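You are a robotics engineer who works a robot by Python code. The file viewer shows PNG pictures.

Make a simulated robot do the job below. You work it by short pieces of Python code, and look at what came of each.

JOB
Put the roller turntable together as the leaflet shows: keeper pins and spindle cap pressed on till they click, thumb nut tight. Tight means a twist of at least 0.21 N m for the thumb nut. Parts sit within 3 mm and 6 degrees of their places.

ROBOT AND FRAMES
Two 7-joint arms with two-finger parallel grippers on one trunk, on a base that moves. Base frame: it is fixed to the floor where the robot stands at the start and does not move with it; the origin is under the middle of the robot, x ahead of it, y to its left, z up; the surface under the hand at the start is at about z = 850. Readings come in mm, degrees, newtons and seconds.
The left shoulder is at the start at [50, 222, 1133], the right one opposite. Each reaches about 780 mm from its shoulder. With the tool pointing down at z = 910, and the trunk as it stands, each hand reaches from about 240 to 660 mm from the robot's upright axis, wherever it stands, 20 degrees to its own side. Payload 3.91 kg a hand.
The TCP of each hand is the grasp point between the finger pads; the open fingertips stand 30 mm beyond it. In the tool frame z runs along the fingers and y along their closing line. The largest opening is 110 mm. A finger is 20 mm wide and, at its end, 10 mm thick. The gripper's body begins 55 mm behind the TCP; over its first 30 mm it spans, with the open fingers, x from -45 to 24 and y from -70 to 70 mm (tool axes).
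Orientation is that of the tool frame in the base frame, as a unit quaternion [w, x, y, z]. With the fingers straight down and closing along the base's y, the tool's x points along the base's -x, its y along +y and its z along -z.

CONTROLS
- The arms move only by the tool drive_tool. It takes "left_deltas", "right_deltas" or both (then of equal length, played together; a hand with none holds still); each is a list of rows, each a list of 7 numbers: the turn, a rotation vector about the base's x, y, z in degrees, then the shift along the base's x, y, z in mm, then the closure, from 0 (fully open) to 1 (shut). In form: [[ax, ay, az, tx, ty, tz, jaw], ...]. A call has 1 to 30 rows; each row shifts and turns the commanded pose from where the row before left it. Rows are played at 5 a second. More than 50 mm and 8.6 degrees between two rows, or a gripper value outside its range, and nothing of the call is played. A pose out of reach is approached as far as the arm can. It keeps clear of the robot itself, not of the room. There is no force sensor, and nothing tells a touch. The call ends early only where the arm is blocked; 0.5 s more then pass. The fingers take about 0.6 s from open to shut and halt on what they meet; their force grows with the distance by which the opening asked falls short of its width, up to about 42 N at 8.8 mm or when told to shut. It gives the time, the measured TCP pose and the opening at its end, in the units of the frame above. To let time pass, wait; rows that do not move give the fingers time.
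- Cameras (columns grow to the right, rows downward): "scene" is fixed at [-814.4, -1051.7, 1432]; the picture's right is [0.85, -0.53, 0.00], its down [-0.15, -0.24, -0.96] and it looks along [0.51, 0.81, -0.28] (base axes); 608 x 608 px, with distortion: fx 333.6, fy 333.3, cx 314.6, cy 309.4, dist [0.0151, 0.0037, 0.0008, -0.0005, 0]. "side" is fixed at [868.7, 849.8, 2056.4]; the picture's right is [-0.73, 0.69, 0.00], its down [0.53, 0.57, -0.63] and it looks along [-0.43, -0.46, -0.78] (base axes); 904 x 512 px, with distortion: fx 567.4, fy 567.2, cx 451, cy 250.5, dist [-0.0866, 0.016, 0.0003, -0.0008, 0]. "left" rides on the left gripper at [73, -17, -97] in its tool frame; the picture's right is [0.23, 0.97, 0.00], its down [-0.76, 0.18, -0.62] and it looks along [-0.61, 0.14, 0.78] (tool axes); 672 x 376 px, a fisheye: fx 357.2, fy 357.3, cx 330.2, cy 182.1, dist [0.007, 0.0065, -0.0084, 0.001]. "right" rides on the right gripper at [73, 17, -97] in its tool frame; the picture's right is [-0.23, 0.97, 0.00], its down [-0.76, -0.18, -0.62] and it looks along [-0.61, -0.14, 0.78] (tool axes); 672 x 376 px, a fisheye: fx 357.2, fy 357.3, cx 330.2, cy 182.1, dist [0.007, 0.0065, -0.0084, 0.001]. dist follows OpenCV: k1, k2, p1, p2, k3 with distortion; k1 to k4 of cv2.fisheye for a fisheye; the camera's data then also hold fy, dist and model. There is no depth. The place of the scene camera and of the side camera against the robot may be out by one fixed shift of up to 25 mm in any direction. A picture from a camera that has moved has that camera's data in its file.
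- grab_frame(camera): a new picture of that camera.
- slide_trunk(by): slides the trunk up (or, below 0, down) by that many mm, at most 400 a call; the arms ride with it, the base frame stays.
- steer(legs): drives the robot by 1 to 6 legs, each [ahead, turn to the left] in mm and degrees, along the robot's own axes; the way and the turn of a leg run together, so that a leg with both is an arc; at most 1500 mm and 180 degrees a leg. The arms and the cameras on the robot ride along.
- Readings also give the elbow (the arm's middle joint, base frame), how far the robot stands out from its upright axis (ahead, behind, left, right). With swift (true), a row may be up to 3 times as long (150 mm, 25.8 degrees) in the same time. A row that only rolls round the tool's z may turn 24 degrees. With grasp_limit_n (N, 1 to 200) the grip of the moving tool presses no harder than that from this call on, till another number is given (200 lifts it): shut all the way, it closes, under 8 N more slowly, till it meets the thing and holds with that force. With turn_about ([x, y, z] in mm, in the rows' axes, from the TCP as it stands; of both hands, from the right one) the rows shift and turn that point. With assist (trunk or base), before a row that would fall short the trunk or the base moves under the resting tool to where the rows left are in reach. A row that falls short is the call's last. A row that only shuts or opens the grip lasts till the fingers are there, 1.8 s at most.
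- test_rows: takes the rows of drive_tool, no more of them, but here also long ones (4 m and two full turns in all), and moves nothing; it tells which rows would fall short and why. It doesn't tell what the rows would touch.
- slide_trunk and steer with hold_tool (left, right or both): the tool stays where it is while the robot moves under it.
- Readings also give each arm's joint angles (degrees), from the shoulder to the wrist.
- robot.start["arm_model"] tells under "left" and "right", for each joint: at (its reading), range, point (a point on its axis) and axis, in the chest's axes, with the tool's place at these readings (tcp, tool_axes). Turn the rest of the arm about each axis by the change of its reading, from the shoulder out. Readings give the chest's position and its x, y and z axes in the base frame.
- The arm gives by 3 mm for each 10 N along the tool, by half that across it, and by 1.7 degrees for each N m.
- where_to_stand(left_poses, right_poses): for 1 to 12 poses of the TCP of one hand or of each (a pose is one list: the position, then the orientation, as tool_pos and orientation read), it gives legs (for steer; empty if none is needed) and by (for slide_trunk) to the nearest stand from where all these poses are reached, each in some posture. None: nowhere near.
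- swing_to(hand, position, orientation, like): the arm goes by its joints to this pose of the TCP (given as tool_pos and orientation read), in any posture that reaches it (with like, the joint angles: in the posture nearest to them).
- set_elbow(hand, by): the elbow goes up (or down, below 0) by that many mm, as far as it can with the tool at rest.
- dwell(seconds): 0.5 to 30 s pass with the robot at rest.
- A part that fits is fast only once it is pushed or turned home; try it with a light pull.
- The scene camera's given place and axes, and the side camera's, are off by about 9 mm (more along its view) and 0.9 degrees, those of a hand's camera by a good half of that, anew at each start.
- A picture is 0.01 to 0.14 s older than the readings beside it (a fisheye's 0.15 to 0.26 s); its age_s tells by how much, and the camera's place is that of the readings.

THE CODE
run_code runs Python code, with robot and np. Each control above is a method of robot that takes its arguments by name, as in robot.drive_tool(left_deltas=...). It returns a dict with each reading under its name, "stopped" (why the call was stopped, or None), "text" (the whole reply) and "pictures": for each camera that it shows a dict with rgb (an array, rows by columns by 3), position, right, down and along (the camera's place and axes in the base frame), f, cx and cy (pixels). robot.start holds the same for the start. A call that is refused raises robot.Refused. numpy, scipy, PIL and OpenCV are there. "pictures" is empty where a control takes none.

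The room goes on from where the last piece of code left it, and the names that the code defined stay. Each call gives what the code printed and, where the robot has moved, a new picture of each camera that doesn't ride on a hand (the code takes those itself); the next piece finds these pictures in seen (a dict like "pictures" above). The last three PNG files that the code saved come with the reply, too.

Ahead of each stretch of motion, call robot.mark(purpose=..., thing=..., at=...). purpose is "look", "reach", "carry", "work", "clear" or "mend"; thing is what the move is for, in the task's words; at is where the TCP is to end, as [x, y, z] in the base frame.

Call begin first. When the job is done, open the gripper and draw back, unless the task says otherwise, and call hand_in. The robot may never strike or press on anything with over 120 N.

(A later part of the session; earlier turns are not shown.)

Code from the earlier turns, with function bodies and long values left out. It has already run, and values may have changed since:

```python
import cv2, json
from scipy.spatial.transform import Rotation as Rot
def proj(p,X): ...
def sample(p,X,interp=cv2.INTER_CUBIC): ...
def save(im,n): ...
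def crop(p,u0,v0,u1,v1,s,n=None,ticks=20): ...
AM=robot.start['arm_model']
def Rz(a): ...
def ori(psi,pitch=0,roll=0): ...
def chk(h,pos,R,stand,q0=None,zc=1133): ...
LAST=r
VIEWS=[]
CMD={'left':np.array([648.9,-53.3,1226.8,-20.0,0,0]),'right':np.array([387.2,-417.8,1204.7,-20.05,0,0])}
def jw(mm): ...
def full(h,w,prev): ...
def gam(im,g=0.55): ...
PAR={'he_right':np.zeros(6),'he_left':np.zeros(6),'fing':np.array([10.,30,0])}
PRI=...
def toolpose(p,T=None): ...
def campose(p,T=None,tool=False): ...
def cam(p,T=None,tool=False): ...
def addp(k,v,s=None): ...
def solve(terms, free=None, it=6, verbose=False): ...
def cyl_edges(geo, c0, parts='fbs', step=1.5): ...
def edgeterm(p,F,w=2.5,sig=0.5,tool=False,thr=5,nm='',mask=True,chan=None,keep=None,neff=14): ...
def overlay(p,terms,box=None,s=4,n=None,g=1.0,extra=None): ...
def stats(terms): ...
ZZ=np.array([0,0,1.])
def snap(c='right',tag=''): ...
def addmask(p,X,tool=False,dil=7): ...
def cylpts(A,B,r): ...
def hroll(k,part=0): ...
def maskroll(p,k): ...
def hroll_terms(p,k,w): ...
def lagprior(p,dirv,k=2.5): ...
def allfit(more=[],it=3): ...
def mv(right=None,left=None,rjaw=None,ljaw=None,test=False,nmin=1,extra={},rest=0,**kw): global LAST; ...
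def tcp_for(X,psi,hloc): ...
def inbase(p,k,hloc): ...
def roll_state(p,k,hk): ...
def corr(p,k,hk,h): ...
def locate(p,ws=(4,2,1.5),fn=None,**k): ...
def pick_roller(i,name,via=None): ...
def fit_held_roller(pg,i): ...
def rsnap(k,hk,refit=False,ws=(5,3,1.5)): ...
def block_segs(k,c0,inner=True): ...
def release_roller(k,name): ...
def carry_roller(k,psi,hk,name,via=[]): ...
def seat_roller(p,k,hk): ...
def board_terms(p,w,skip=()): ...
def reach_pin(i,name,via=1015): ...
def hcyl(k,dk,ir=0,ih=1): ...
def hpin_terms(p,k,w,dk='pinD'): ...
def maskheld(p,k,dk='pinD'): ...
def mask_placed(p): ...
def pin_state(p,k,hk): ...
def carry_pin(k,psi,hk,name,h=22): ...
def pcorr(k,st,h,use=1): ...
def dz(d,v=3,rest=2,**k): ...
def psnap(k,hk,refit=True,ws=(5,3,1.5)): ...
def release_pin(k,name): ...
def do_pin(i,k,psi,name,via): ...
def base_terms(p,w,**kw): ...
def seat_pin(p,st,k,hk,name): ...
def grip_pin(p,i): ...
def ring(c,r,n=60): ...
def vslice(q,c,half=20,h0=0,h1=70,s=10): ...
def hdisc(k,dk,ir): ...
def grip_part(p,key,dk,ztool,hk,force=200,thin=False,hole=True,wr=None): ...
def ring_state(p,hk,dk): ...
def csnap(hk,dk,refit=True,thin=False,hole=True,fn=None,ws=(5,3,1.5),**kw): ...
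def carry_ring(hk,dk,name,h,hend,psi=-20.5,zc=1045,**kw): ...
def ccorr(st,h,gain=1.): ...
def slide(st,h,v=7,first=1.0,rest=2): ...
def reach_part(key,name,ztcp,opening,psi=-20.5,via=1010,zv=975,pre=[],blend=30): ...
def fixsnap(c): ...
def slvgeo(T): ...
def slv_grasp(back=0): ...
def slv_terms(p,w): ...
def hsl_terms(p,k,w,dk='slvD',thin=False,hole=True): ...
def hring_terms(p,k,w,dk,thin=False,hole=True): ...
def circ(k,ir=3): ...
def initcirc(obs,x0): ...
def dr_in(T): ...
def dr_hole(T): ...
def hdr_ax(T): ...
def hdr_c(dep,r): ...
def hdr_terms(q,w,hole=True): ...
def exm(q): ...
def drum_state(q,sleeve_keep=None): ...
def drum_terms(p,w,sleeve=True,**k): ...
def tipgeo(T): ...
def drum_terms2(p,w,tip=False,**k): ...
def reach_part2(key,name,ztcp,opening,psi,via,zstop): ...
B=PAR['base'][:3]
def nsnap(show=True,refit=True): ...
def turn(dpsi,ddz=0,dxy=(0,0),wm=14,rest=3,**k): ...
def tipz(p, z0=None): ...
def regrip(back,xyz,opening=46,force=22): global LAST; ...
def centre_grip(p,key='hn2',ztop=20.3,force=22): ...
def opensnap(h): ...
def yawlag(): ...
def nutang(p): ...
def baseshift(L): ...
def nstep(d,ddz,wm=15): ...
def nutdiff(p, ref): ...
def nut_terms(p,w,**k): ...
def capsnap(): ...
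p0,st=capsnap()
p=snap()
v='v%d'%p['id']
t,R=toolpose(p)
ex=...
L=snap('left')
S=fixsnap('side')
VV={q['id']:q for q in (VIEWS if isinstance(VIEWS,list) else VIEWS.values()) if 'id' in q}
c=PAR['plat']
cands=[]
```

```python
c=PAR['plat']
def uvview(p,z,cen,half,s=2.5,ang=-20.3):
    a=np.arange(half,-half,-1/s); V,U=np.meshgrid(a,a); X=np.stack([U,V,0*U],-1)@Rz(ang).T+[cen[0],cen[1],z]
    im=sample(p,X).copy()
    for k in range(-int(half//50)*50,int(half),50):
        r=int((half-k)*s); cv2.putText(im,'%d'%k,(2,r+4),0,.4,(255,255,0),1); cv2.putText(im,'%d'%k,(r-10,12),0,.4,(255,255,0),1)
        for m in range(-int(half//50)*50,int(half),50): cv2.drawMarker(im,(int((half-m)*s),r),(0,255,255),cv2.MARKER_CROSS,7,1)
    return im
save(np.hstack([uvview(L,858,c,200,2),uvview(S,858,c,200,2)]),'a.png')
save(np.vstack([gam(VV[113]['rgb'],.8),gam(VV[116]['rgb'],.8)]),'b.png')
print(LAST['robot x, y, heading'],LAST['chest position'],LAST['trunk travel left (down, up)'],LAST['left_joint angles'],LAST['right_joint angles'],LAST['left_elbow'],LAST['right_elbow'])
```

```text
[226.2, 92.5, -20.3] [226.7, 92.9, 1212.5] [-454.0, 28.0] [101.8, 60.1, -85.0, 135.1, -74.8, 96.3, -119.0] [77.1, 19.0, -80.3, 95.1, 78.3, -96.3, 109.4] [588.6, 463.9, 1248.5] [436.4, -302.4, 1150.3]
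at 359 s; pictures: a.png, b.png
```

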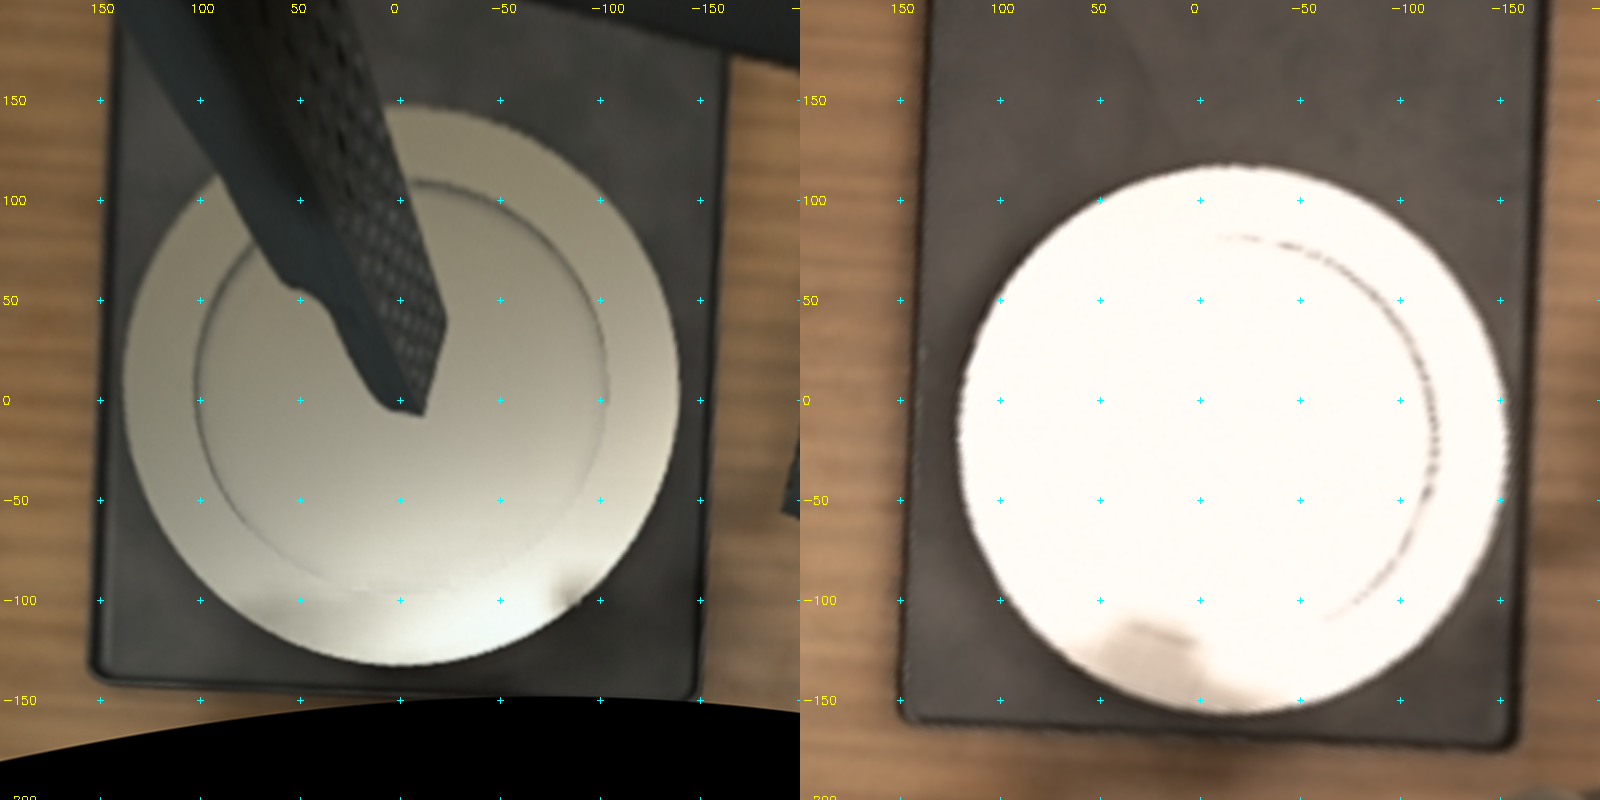

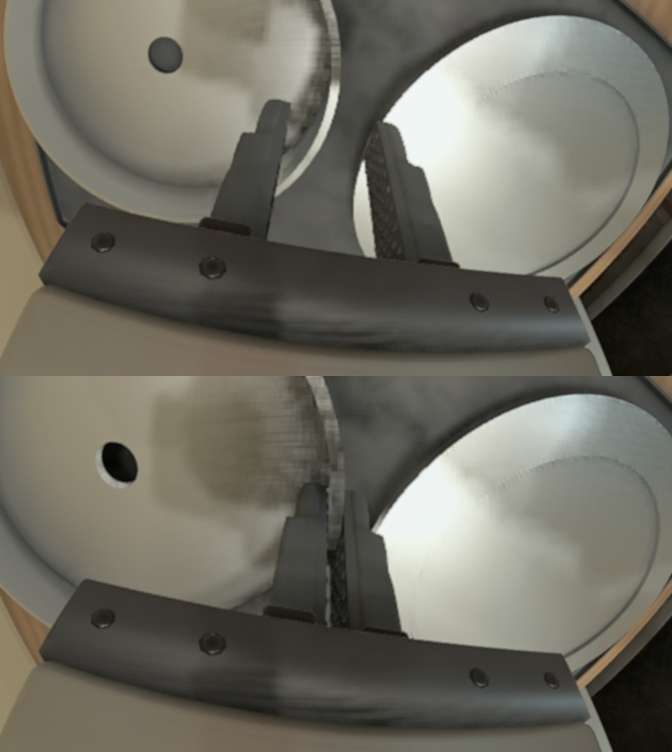

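```python
def rimpose(C,psi,rad,ztip,pitch):
    # TCP pose with the middle of the fingertips' front edge at distance rad from C, heading psi toward C
    X=np.r_[C[:2]-rad*np.array([np.cos(np.radians(psi)),np.sin(np.radians(psi))]),ztip]
    return list(X-ori(psi,pitch)@[-10,0,30])+[psi,pitch]
PC=PAR['plat'][:3].copy(); OP=60; RC=np.sqrt(135.5**2-(OP/2)**2); PSI={'right':24.0,'left':-156.0}; PIT=5
pre={h:rimpose(PC,PSI[h],RC+9,865,PIT) for h in PSI}; print(pre)
cr=CMD['right']; cl=CMD['left']
up=lambda w,z:[w[0],w[1],z]+list(w[3:])
WR=[[cr[0],cr[1],1028],up(pre['right'],1010),pre['right']]; WL=[up(pre['left'],985),pre['left']]
print(mv(right=WR,left=WL,test=True,blend=35))
# whole way, as long rows
def longrows(h,W):
    Q=[CMD[h]]
    for w in W: Q.append(full(h,w,Q[-1]))
    return [[float(x) for x in np.r_[Rot.from_matrix(ori(*b[3:])@ori(*a[3:]).T).as_rotvec(degrees=True),b[:3]-a[:3],jw(OP)]] for a,b in zip(Q[:-1],Q[1:])]
def rest_way(h): return [rimpose(PC,PSI[h],RC-4.5,862,PIT),rimpose(PC,PSI[h],RC-4.5,1000,PIT),rimpose(B,PSI[h],RC-4.5,1000,PIT),rimpose(B,PSI[h],RC-4.5,966,PIT)]
t=robot.test_rows(right_deltas=longrows('right',WR+rest_way('right')),left_deltas=longrows('left',[list(cl[:3])]+WL+rest_way('left'))); print(t['text'])
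for h in PSI:
    q=np.array(LAST[h+'_joint angles'])
    for w in [pre[h]]+rest_way(h):
        q,e=chk(h,w[:3],ori(*w[3:]),(226.5,92.7,-20.3),q,1212); print(h,np.round(w[:3]),q,e)
```

```text
{'right': [np.float64(588.9218326764382), np.float64(161.29230692482065), np.float64(894.0142835152758), 24.0, 5], 'left': [np.float64(869.7710271430348), np.float64(286.3344245471449), np.float64(894.0142835152758), -156.0, 5]}
21 rows: left hand would fall short: row 7, 8, 9, 10, 11, 12, 13, 14, 15, 16, 17, 18 (row 7: joint 7 at its end (1 is at the shoulder); short by 21.0 mm and 8.0 degrees; another posture of the arm reaches the last pose; with assist the robot looks for a place from which the rows are in reach)
left hand would fall short: row 7, 8, 9, 10, 11, 12, 13, 14, 15, 16, 17, 18 (row 7: joint 7 at its end (1 is at the shoulder); short by 21.0 mm and 8.0 degrees; another posture of the arm reaches the last pose; with assist the robot looks for a place from which the rows are in reach)
left hand would fall short: row 2, 3, 4, 5, 6, 7 (row 2: joint 7 at its end (1 is at the shoulder); short by 239.0 mm and 87.0 degrees; another posture of the arm reaches the last pose; with assist the robot looks for a place from which the rows are in reach)
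right hand would fall short: row 4, 5 (row 4: the arm would meet the other arm; short by 7.0 mm and 0.0 degrees; another posture of the arm reaches the last pose; with assist the robot looks for a place from which the rows are in reach)
right [589. 161. 894.] [ 71. -19. -98.  74.  69. -80.  51.] 0.0
right [601. 167. 891.] [ 71. -21. -98.  69.  70. -80.  48.] 0.0
right [ 601.  167. 1029.] [ 85. -21. -84.  75.  79. -93.  51.] 0.0
right [ 491. -140. 1029.] [ 81.  45. -79. 131.  85. -94.  40.] 0.0
right [ 491. -140.  995.] [ 77.  46. -82. 131.  79. -91.  39.] 0.0
left [870. 286. 894.] [  65.   31. -147.    2. -164.  -75. -172.] 189.5
left [857. 281. 891.] [  64.   31. -147.    2. -164.  -76. -172.] 190.5
left [ 857.  281. 1029.] [  77.   35. -147.    2. -164.  -90. -172.] 234.8
left [ 747.  -26. 1029.] [  86.   -2. -147.    2. -164.  -96. -131.] 251.1
left [747. -26. 995.] [  81.   -1. -147.    2. -164.  -90. -138.] 251.4
at 359 s; pictures: scene, side
```

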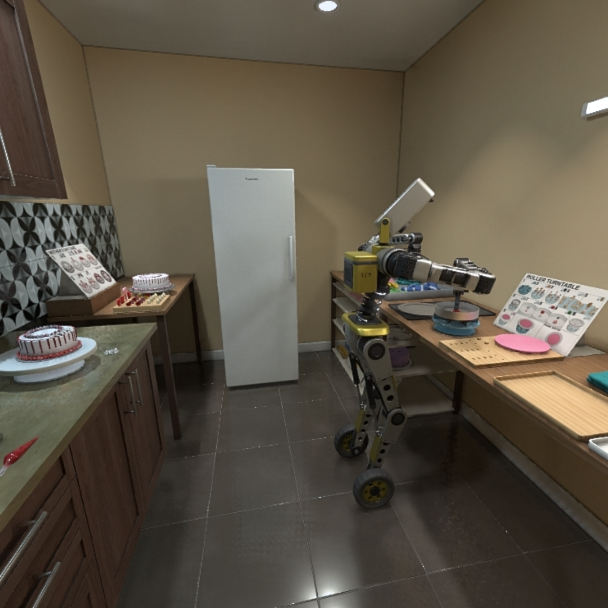

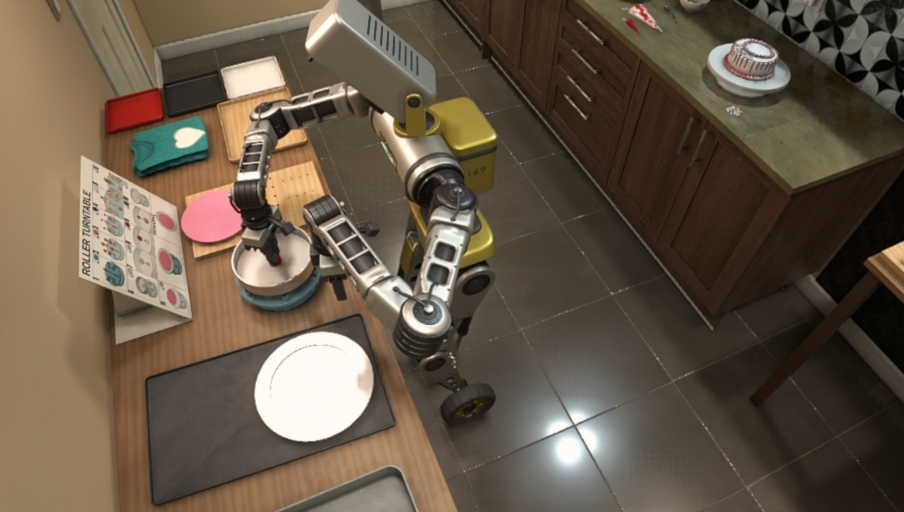

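```python
SG={'right':1,'left':-1}
def rimpose(h,C,psi,rad,ztip,pitch):
    s=SG[h]; X=np.r_[C[:2]-s*rad*np.array([np.cos(np.radians(psi)),np.sin(np.radians(psi))]),ztip]
    return [float(x) for x in X-ori(psi,s*pitch)@[-10*s,0,30]]+[psi,s*pitch]
PS=24.0
pre={h:rimpose(h,PC,PS,RC+9,865,PIT) for h in SG}; print(pre)
WR=[[cr[0],cr[1],1028],up(pre['right'],1010),pre['right']]; WL=[up(pre['left'],1000),pre['left']]
print(mv(right=WR,left=WL,test=True,blend=35))
def rest_way(h): return [rimpose(h,PC,PS,RC-4.5,862,PIT),rimpose(h,PC,PS,RC-4.5,1000,PIT),rimpose(h,B,PS,RC-4.5,1000,PIT),rimpose(h,B,PS,RC-4.5,966,PIT)]
t=robot.test_rows(right_deltas=longrows('right',WR+rest_way('right')),left_deltas=longrows('left',[list(cl[:3])]+WL+rest_way('left'))); print(t['text'])
for h in SG:
    q=np.array(LAST[h+'_joint angles'])
    for w in [pre[h]]+rest_way(h):
        q,e=chk(h,w[:3],ori(*w[3:]),(226.5,92.7,-20.3),q,1212); print(h,np.round(w[:3]),q,e)
print([ (AM[h]['range']) for h in SG])
```

```text
{'right': [588.9218326764382, 161.29230692482065, 894.0142835152758, 24.0, 5], 'left': [869.7710271430348, 286.33442454714486, 894.0142835152758, 24.0, -5]}
17 rows: every row is in reach
every row is in reach
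every row is in reach
right [589. 161. 894.] [ 71. -19. -98.  74.  69. -80.  51.] 0.0
right [601. 167. 891.] [ 71. -21. -98.  69.  70. -80.  48.] 0.0
right [ 601.  167. 1029.] [ 85. -21. -84.  75.  79. -93.  51.] 0.0
right [ 491. -140. 1029.] [ 81.  45. -79. 131.  85. -94.  40.] 0.0
right [ 491. -140.  995.] [ 77.  46. -82. 131.  79. -91.  39.] 0.0
left [870. 286. 894.] [  78.   45.  -95.   49.  -84.   77. -132.] 0.0
left [857. 281. 891.] [  78.   47.  -95.   55.  -85.   76. -129.] 0.0
left [ 857.  281. 1029.] [  92.   51.  -93.   62.  -84.   93. -125.] 0.0
left [ 747.  -26. 1029.] [ 92.  17. -92.  67. -83.  89. -86.] 0.0
left [747. -26. 995.] [ 89.  17. -93.  66. -85.  86. -86.] 0.0
[[[-66.0, 170.0], [-23.0, 147.0], [-147.0, 147.0], [2.0, 144.0], [-164.0, 164.0], [-115.0, 115.0], [-172.0, 172.0]], [[-66.0, 170.0], [-23.0, 147.0], [-147.0, 147.0], [2.0, 144.0], [-164.0, 164.0], [-115.0, 115.0], [-172.0, 172.0]]]
at 359 s; pictures: scene, side
```

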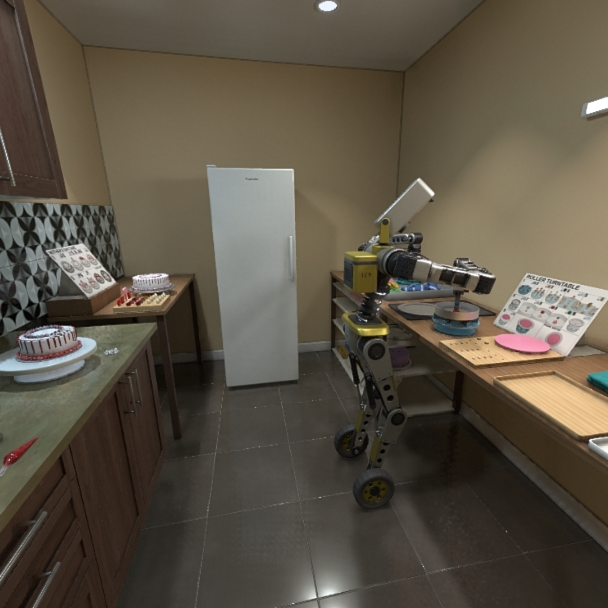

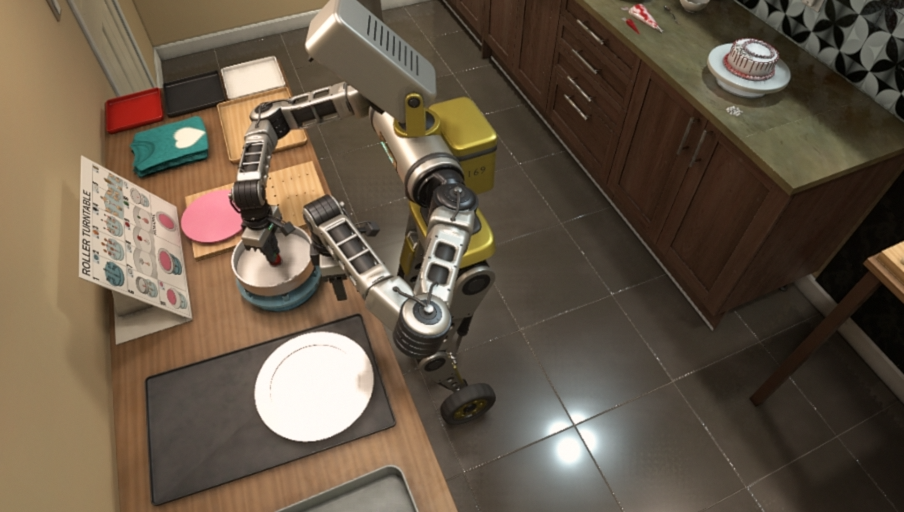

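```python
robot.mark(purpose='clear',thing='spindle cap',at=[cr[0],cr[1],1000])
mv(rjaw=jw(OP),nmin=1)
robot.mark(purpose='reach',thing='platter',at=rimpose('right',PC,PS,RC,862,PIT)[:3])
mv(right=WR,left=WL,rjaw=jw(OP),ljaw=jw(OP),blend=35,v=32,vend=3.0,rest=3,extra=dict(grasp_limit_n=200))
pR=snap('right'); pL=snap('left')
def platgeo(T): return T['plat'][:3]-ZZ*.01,T['plat'][:3],T['plat'][3]
for q,n in ((pR,'a.png'),(pL,'b.png')):
    overlay(q,[],None,2,n,g=.8,extra=np.vstack([proj(cam(q),ring(PC,135.5,180)),proj(cam(q),ring(PC,101,120))]))
```

```text
right t 360.2 cmd [619.0, -82.9, 990.5, -55.0, 0.0, 0.0] err [-2.0, 2.3, 0.4] [0.2, -0.11, -0.03] w 60.2 q [77, 19, -80, 95, 78, -96, 109] chest [226.2, 93.0, 1212.5] 
right t 365.1 cmd [588.9, 161.3, 894.0, 24.0, 5.0, 0.0] err [-0.7, 0.8, -0.3] [-0.07, 0.3, 0.04] w 60.2 q [72, -18, -98, 74, 70, -80, 51] chest [227.0, 91.9, 1209.8] 
left t 365.1 cmd [869.8, 286.3, 894.0, 24.0, -5.0, 0.0] err [1.4, -0.8, -0.3] [-0.28, 0.22, -0.07] w 59.5 q [77, 44, -94, 48, -84, 77, -132] chest [227.0, 91.9, 1209.8]
at 365 s; pictures: scene, side, a.png, b.png
```

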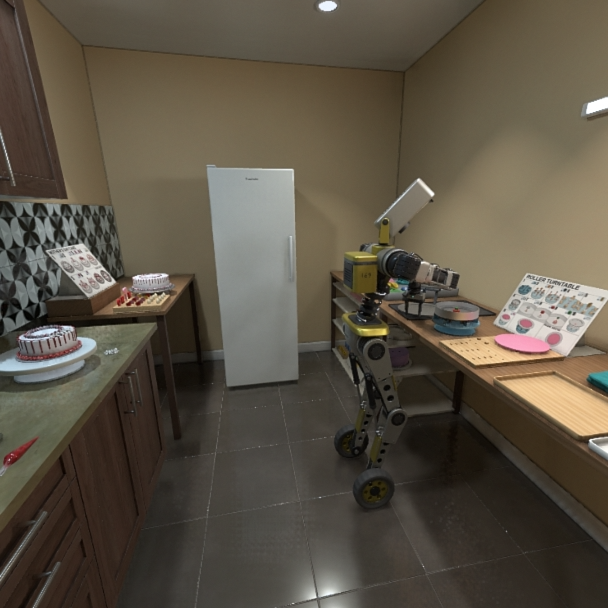

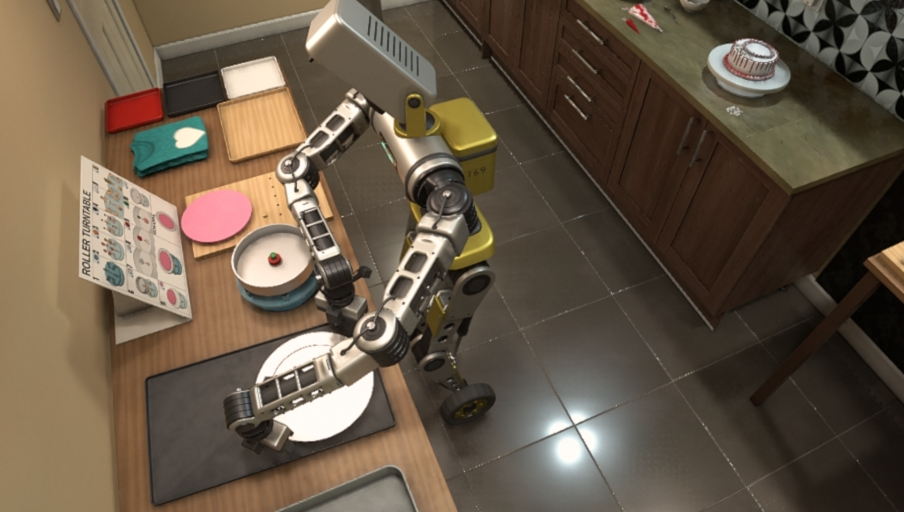

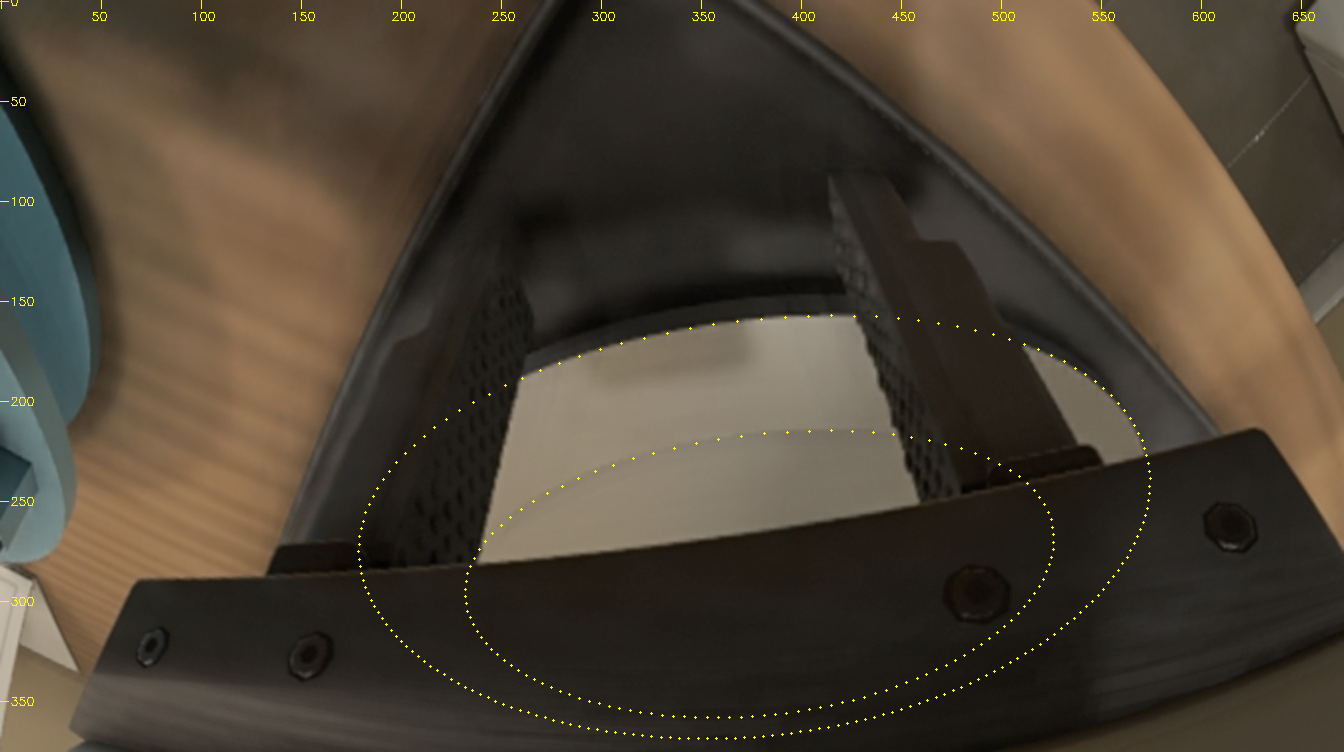

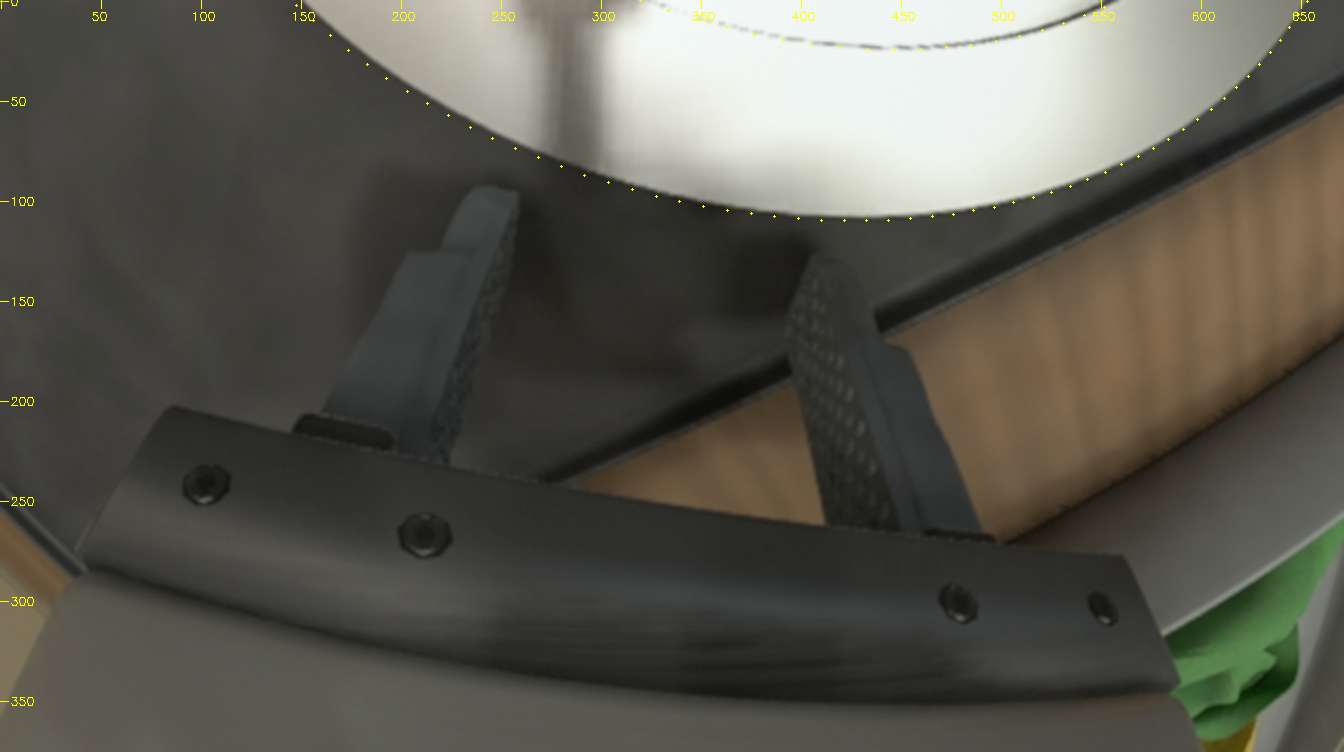

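```python
addp('plD',[6.,101.,2.],[1.5,1.,1.])   # rim thickness, recess radius, recess depth
PRI['plat']=(PAR['plat'].copy(),np.array([.7,.7,.5,.3]))
def plat_terms(p,w,key='plat',low=True,rec=True,tool=False):
    c0=campose(p,tool=tool)[0] if tool else campose(p)[0]
    out=[edgeterm(p,cyl_edges(lambda T:(T[key][:3]-ZZ*.01,T[key][:3],T['plat'][3]),c0,'f',2),w,nm='pt',neff=25,thr=4)]
    if low: out.append(edgeterm(p,cyl_edges(lambda T:(T[key][:3]-ZZ*T['plD'][0],T[key][:3],T['plat'][3]),c0,'b',2),w,nm='pb',neff=15,thr=1.5))
    if rec: out.append(edgeterm(p,cyl_edges(lambda T:(T[key][:3]-ZZ*.01,T[key][:3],T['plD'][1]),c0,'f',2),min(w,2),nm='pr',neff=10,thr=1.5,keep=lambda X,uv:((X-PAR[key][:3])[:,:2]*(X-c0)[:,:2]).sum(1)<0))
    return [f for f in out if f]
for q in (pR,pL): PRI['v%d'%q['id']][1][:3]=1.2
for w in (4,2.5,1.5):
    E=plat_terms(pR,w)+plat_terms(pL,w,low=False,rec=False)+plat_terms(VV[188],w,low=False,rec=False)+plat_terms(VV[116],w,low=False,rec=False)
    sd=solve(E,free=['plat','plD','v%d'%pR['id'],'v%d'%pL['id'],'v188'],it=3)
stats(E); print(PAR['plat'],sd['plat'],PAR['plD'],sd['plD']); 
for q in (pR,pL): print(PAR['v%d'%q['id']],sd['v%d'%q['id']])
overlay(pR,E,(230,120,470,260),5,'a.png',g=.55)
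overlay(pL,E,(200,0,520,170),4,'b.png',g=.8)
def corners(q,h,C):
    t,R=toolpose(q); X=t+np.array([[-10*SG[h],y,30] for y in (-q['open']/2,q['open']/2)])@R.T
    return np.linalg.norm(X[:,:2]-C[:2],axis=1).round(2),X[:,2].round(2)
print(corners(pR,'right',PAR['plat']),corners(pL,'left',PAR['plat']))
```

```text
{190: (48, 0.18), 191: (35, 0.08), 188: (105, 0.09), 116: (45, 0.15)}
[728.71 223.62 868.09 135.34] [0.22 0.2  0.24 0.15] [  6.9  101.39   2.  ] [0.16 0.23 1.  ]
[-1.   -0.14 -0.33 -0.05  0.15  0.03] [0.49 0.42 0.5  0.11 0.11 0.11]
[ 1.04 -0.85 -0.55 -0.13  0.14  0.02] [0.29 0.4  0.46 0.11 0.11 0.11]
(array([144.64, 144.76]), array([864.62, 864.64])) (array([145.68, 145.11]), array([864.52, 864.45]))
at 365 s; pictures: a.png, b.png
```

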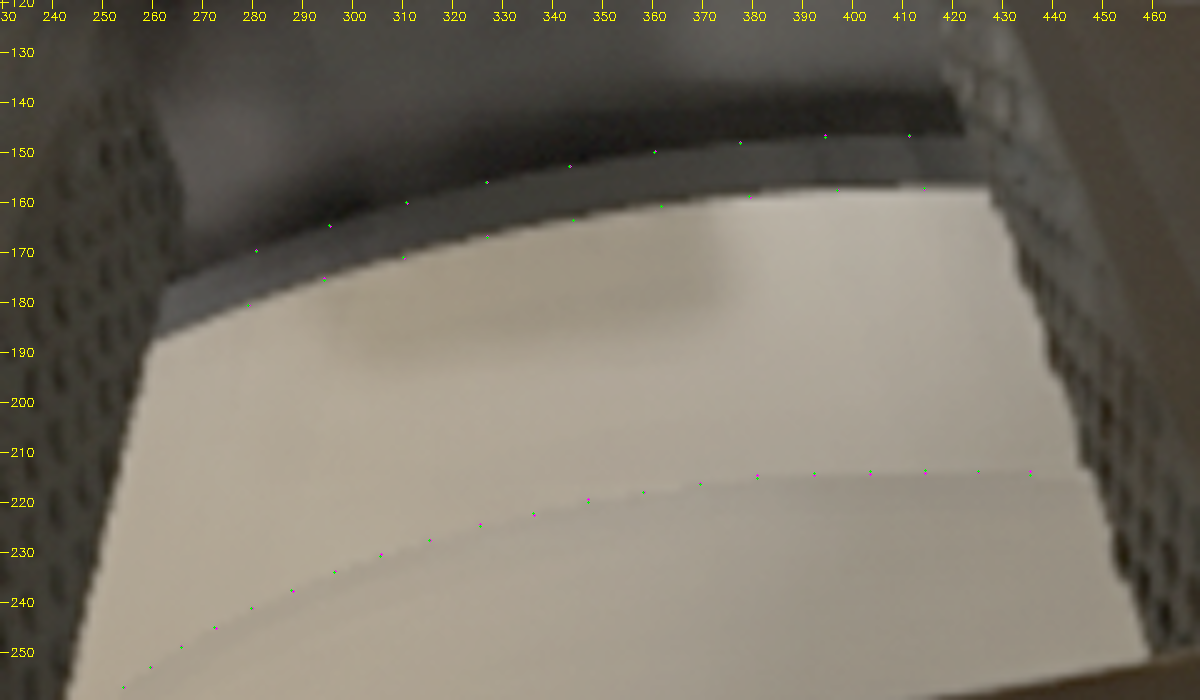

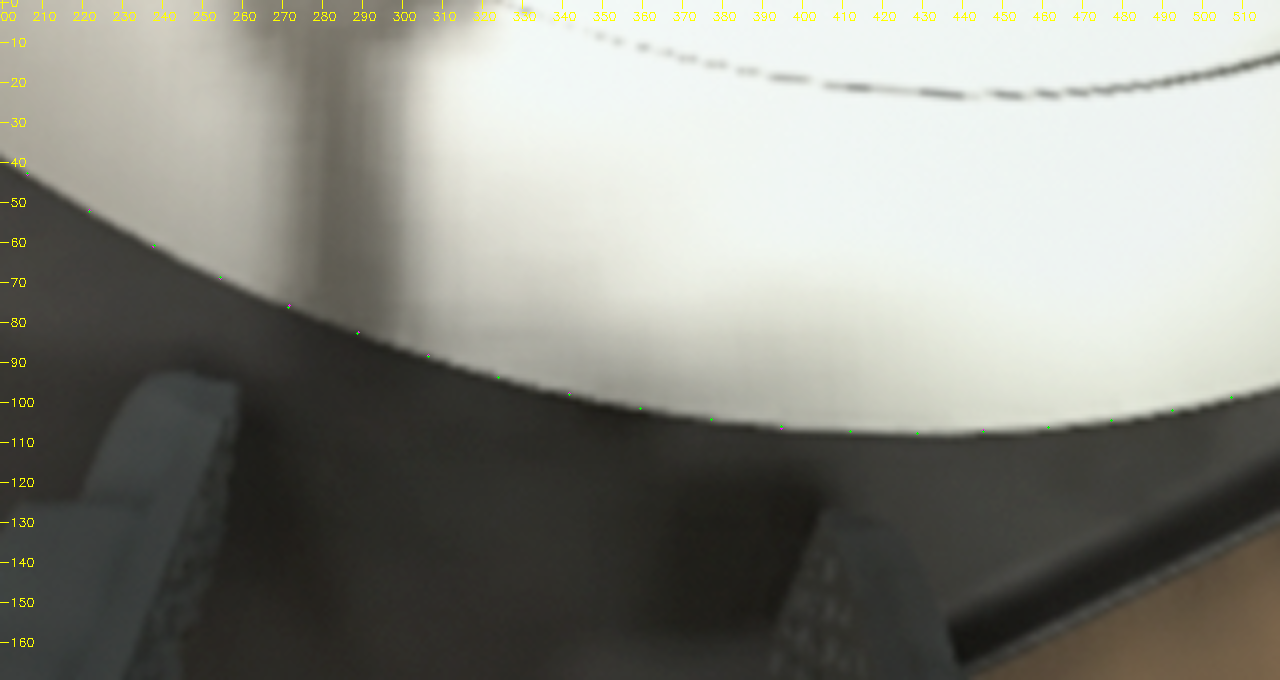

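```python
PC=PAR['plat'][:3].copy(); RC=np.sqrt(PAR['plat'][3]**2-(OP/2)**2)
ERR={'right':PAR['v%d'%pR['id']][:3].copy(),'left':PAR['v%d'%pL['id']][:3].copy()}
def rw(h,C,rad,z): w=rimpose(h,C,PS,rad,z,PIT); w[:3]=list(np.array(w[:3])-ERR[h]); return w
W={h:[rw(h,PC,RC+3,860.0),rw(h,PC,RC-4.8,860.0)] for h in SG}
mv(right=W['right'],left=W['left'],v=3.5,acc=2.5,blend=2,rest=3)
def both(show=True,free_plat=True):
    pR=snap('right'); pL=snap('left')
    for q in (pR,pL):
        v='v%d'%q['id']; PRI[v][1][:3]=1.0; PRI[v][0][:3]=(q['e'][0]+q['e'][1])/2; PAR[v][:3]=PRI[v][0][:3]; PRI[v][0][3:]=(q['e'][2]+q['e'][3])/2; PAR[v][3:]=PRI[v][0][3:]; PRI[v][1][3:]=.15
    return pR,pL
pR,pL=both()
addp('pl2',list(PC),[2,2,.5])
for w in (4,2.5,1.5):
    E=plat_terms(pR,w,'pl2')+plat_terms(pL,w,'pl2',low=False,rec=False); sd=solve(E,free=['pl2','v%d'%pR['id'],'v%d'%pL['id']],it=3)
stats(E); print(PAR['pl2']-PC,PAR['v%d'%pR['id']],PAR['v%d'%pL['id']]); print(corners(pR,'right',PAR['pl2']),corners(pL,'left',PAR['pl2']))
overlay(pR,E,(200,70,520,240),4,'a.png',g=.55); overlay(pL,E,(200,0,520,170),4,'b.png',g=.7)
```

```text
right t 367.2 cmd [602.0, 166.9, 889.3, 24.0, 5.0, 0.0] err [-5.2, 0.2, -1.0] [-0.38, 1.17, 0.02] w 60.1 q [71, -21, -98, 69, 71, -80, 48] chest [227.0, 91.8, 1209.8] 
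left t 367.2 cmd [855.3, 281.3, 889.6, 24.0, -5.0, 0.0] err [3.9, 2.8, 0.7] [0.2, -0.85, 0.27] w 60.2 q [77, 47, -94, 55, -85, 75, -128] chest [227.0, 91.8, 1209.8] 
{192: (19, 0.59), 193: (33, 0.1)}
[-0.48  0.41 -0.28] [-4.96  1.08  1.48 -0.44  1.17  0.08] [ 3.74  1.86  0.26  0.19 -0.82  0.43]
(array([133.54, 134.62]), array([861.51, 861.59])) (array([134.91, 134.76]), array([860.73, 860.55]))
at 367 s; pictures: scene, side, a.png, b.png
```

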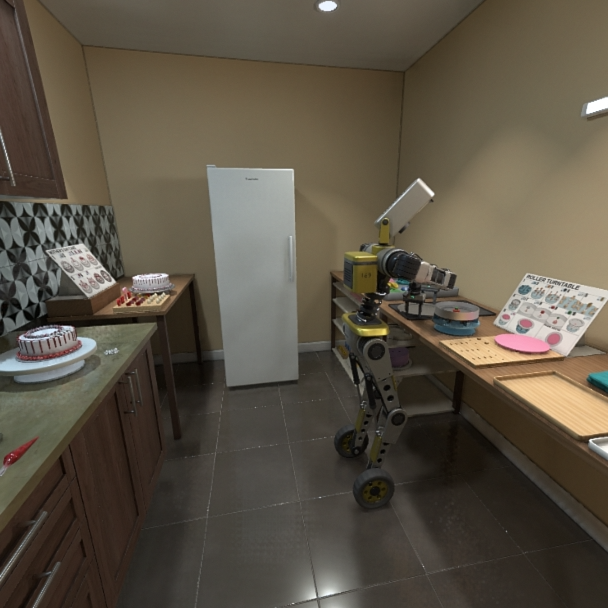

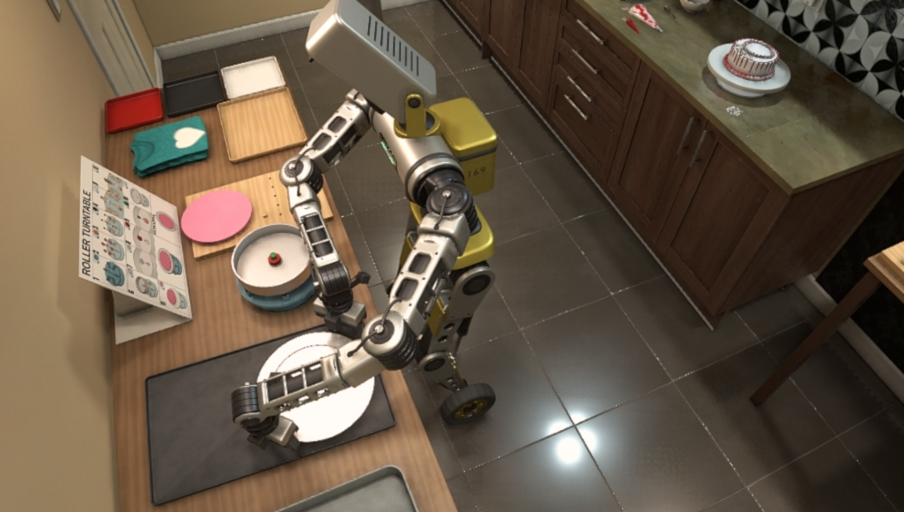

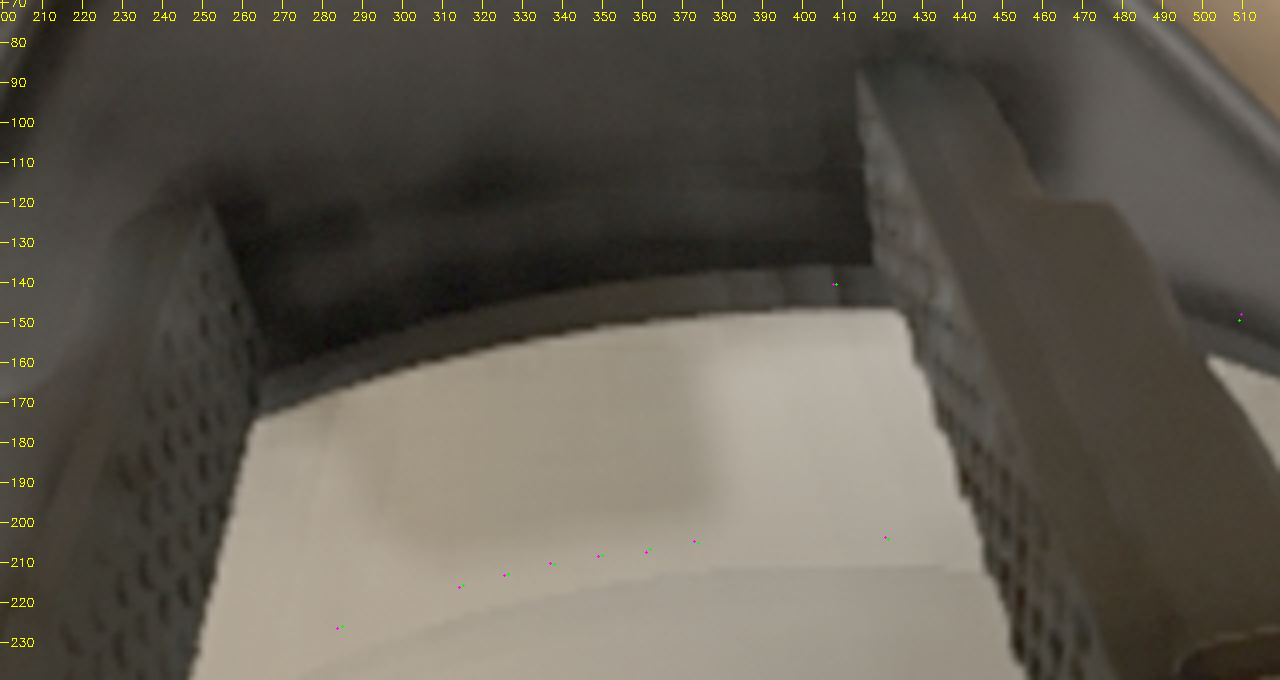

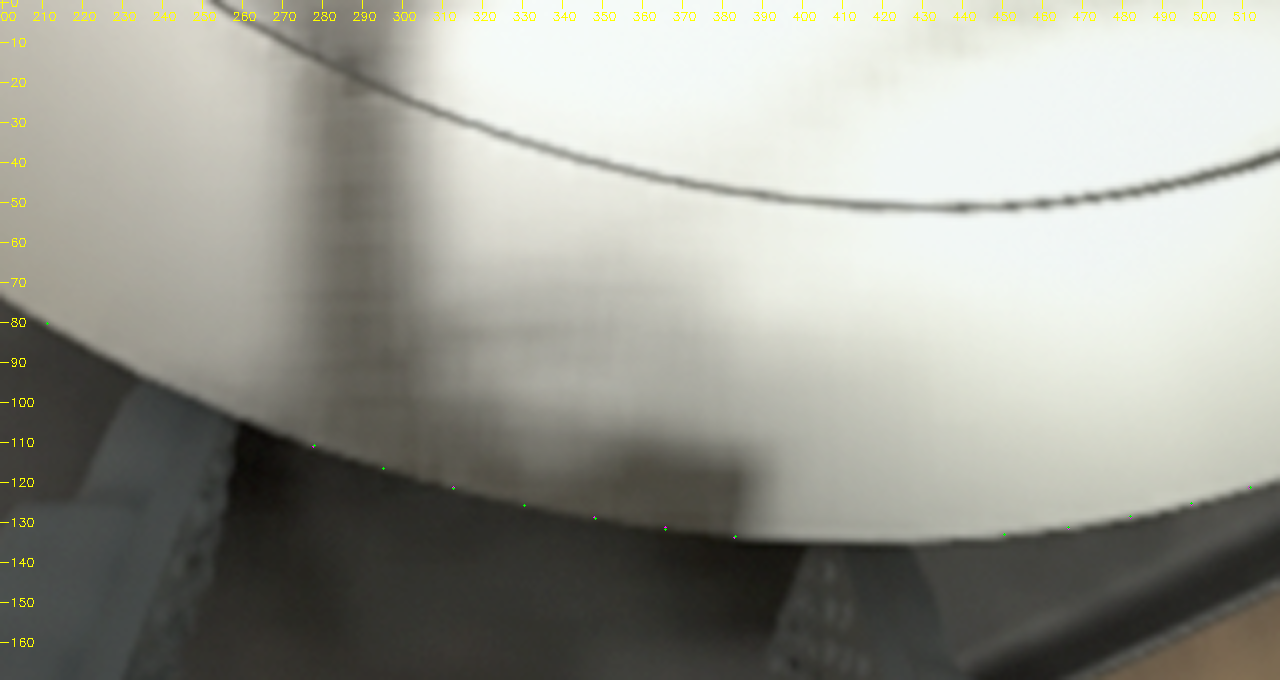

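```python
def plat_terms(p,w,key='plat',low=True,rec=True,tool=False):
    c0=campose(p,tool=tool)[0] if tool else campose(p)[0]
    out=[edgeterm(p,cyl_edges(lambda T:(T[key][:3]-ZZ*.01,T[key][:3],T['plat'][3]),c0,'f',2),w,nm='pt',neff=25,thr=10)]
    if low and w<3: out.append(edgeterm(p,cyl_edges(lambda T:(T[key][:3]-ZZ*T['plD'][0],T[key][:3],T['plat'][3]),c0,'b',2),w,nm='pb',neff=15,thr=1.5))
    if rec and w<3: out.append(edgeterm(p,cyl_edges(lambda T:(T[key][:3]-ZZ*.01,T[key][:3],T['plD'][1]),c0,'f',2),min(w,2),nm='pr',neff=10,thr=1.5,keep=lambda X,uv:((X-PAR[key][:3])[:,:2]*(X-c0)[:,:2]).sum(1)<0))
    return [f for f in out if f]
for q in (pR,pL): v='v%d'%q['id']; PAR[v]=PRI[v][0].copy(); print(q['e'])
addp('pl2',list(PC),[2,2,.3])
for w in (9,4,2.5,1.5):
    E=plat_terms(pR,w,'pl2')+plat_terms(pL,w,'pl2',low=False,rec=False); sd=solve(E,free=['pl2','v%d'%pR['id'],'v%d'%pL['id']],it=4)
stats(E); print(PAR['pl2']-PC,PAR['v%d'%pR['id']],PAR['v%d'%pL['id']]); print(corners(pR,'right',PAR['pl2']),corners(pL,'left',PAR['pl2']))
fc=lambda q:proj(cam(q,tool=True),np.array([[x,y,z] for x in (-10,10) for y in (-q['open']/2,q['open']/2) for z in (30,25,20,15)]))
overlay(pR,E,(200,70,520,240),4,'a.png',g=.55,extra=fc(pR)); overlay(pL,E,(200,0,520,170),4,'b.png',g=.7,extra=fc(pL))
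```

```text
(array([-5.25,  0.18, -1.05]), array([-2.77,  0.87,  2.48]), array([-0.38,  1.17,  0.02]), array([-0.51,  1.17,  0.04]))
(array([3.86, 2.79, 0.73]), array([ 1.46,  2.26, -0.96]), array([ 0.2 , -0.85,  0.27]), array([ 0.24, -0.75,  0.47]))
{192: (46, 0.17), 193: (33, 0.08)}
[-0.44  1.28  0.13] [-5.1   0.1  -1.44 -0.5   1.21  0.03] [ 3.86  2.63  0.63  0.21 -0.81  0.39]
(array([134.85, 135.13]), array([858.6 , 858.63])) (array([134.95, 134.78]), array([861.08, 860.93]))
at 367 s; pictures: a.png, b.png
```

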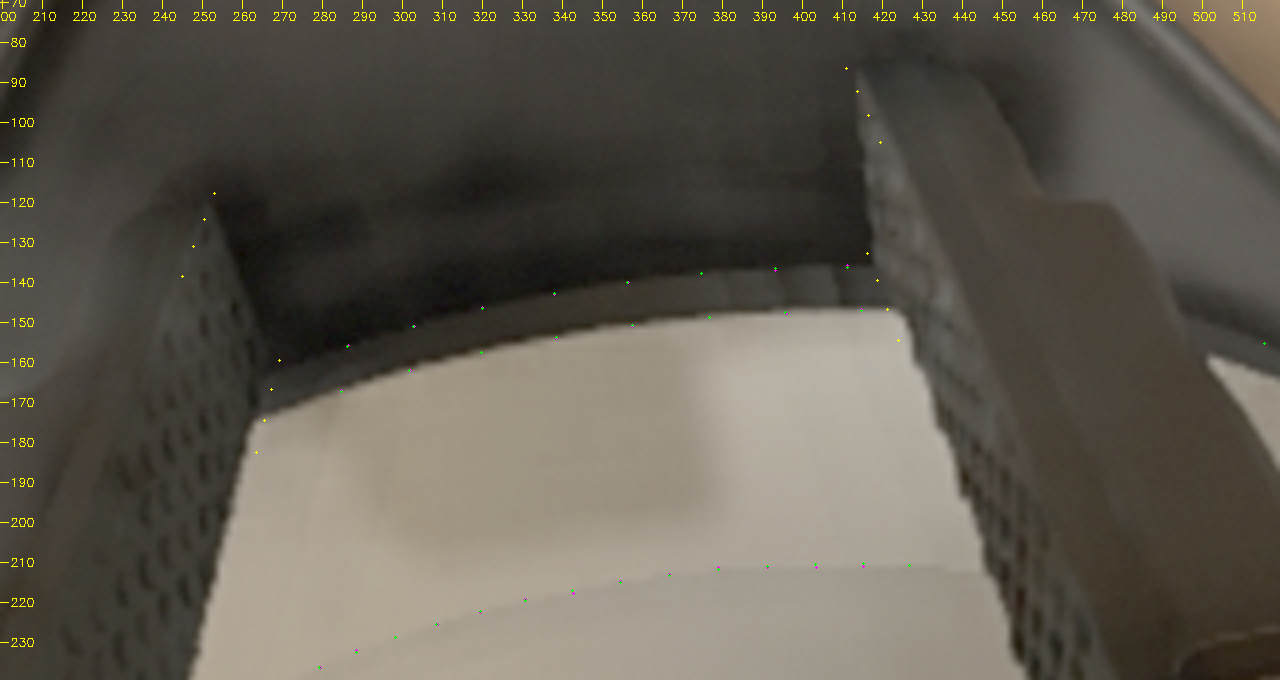

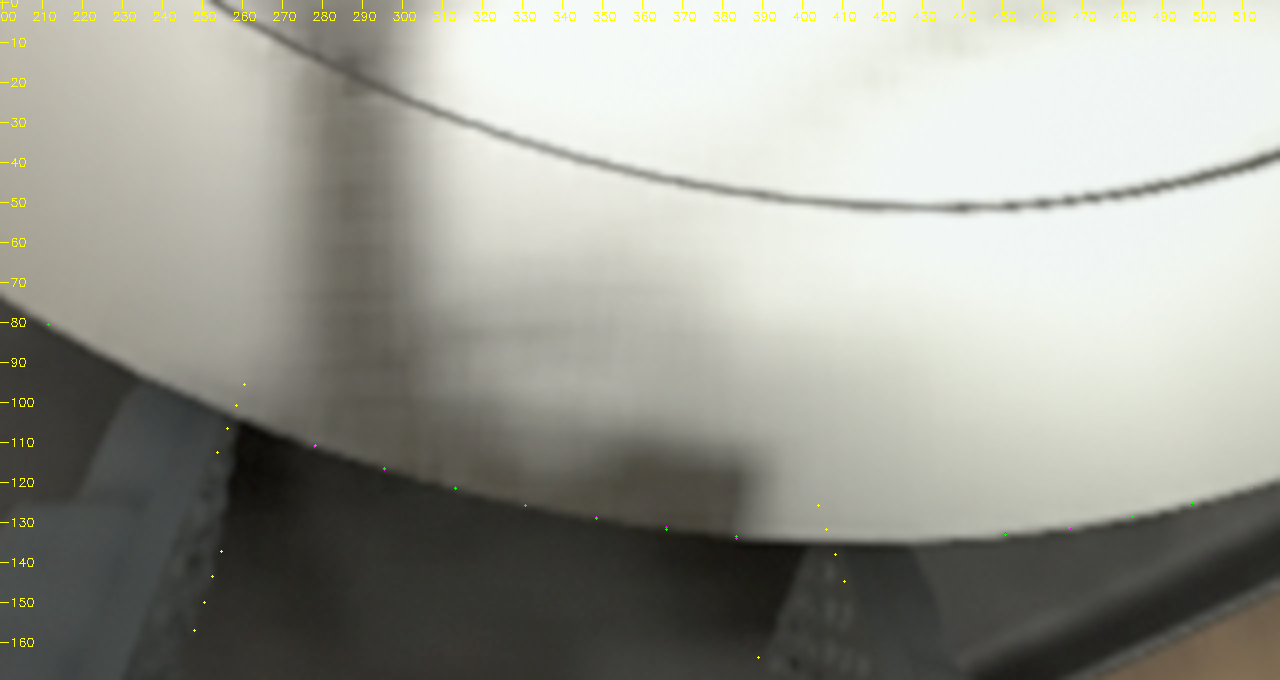

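```python
AX=np.array([np.cos(np.radians(PS)),np.sin(np.radians(PS)),0])
def both_move(ds,sq=0,**k):
    W={h:[list(CMD[h][:3]+np.array(d)+SG[h]*sq*AX) for d in ds] for h in SG}
    return mv(right=W['right'],left=W['left'],**k)
def heldloc(q,key='pl2'): t,R=toolpose(q); return R.T@(PAR[key][:3]-t)
HL={'right':heldloc(pR),'left':heldloc(pL)}; print(HL)
gR,gL=pR,pL
tgt=np.array(rimpose('right',B,PS,RC,968,PIT)[:3])
robot.mark(purpose='carry',thing='platter',at=list(tgt))
both_move([[0,0,1],[0,0,18]],sq=0.7,v=6,acc=3,blend=.5,rest=3)
pR,pL=both()
save(np.vstack([np.hstack([crop(gam(q['rgb'],.6),220,100,470,240,3) for q in (gR,pR)]),np.hstack([crop(gam(q['rgb'],.7),220,20,470,160,3) for q in (gL,pL)])]),'a.png')
save(gam(pR['rgb'],.6),'b.png')
```

```text
{'right': array([-141.95,   -0.62,   28.88]), 'left': array([141.64,   0.35,  32.38])}
right t 368.9 cmd [602.7, 167.2, 907.3, 24.0, 5.0, 0.0] err [-4.8, 0.3, -3.3] [-0.54, 1.37, 0.26] w 59.8 q [72, -21, -96, 69, 72, -81, 48] chest [227.9, 93.3, 1210.3] 
left t 368.9 cmd [854.7, 281.0, 907.6, 24.0, -5.0, 0.0] err [5.9, 5.4, -0.4] [0.62, -1.12, 0.48] w 60.1 q [79, 48, -94, 57, -86, 77, -126] chest [227.9, 93.3, 1210.3]
at 369 s; pictures: scene, side, a.png, b.png
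```

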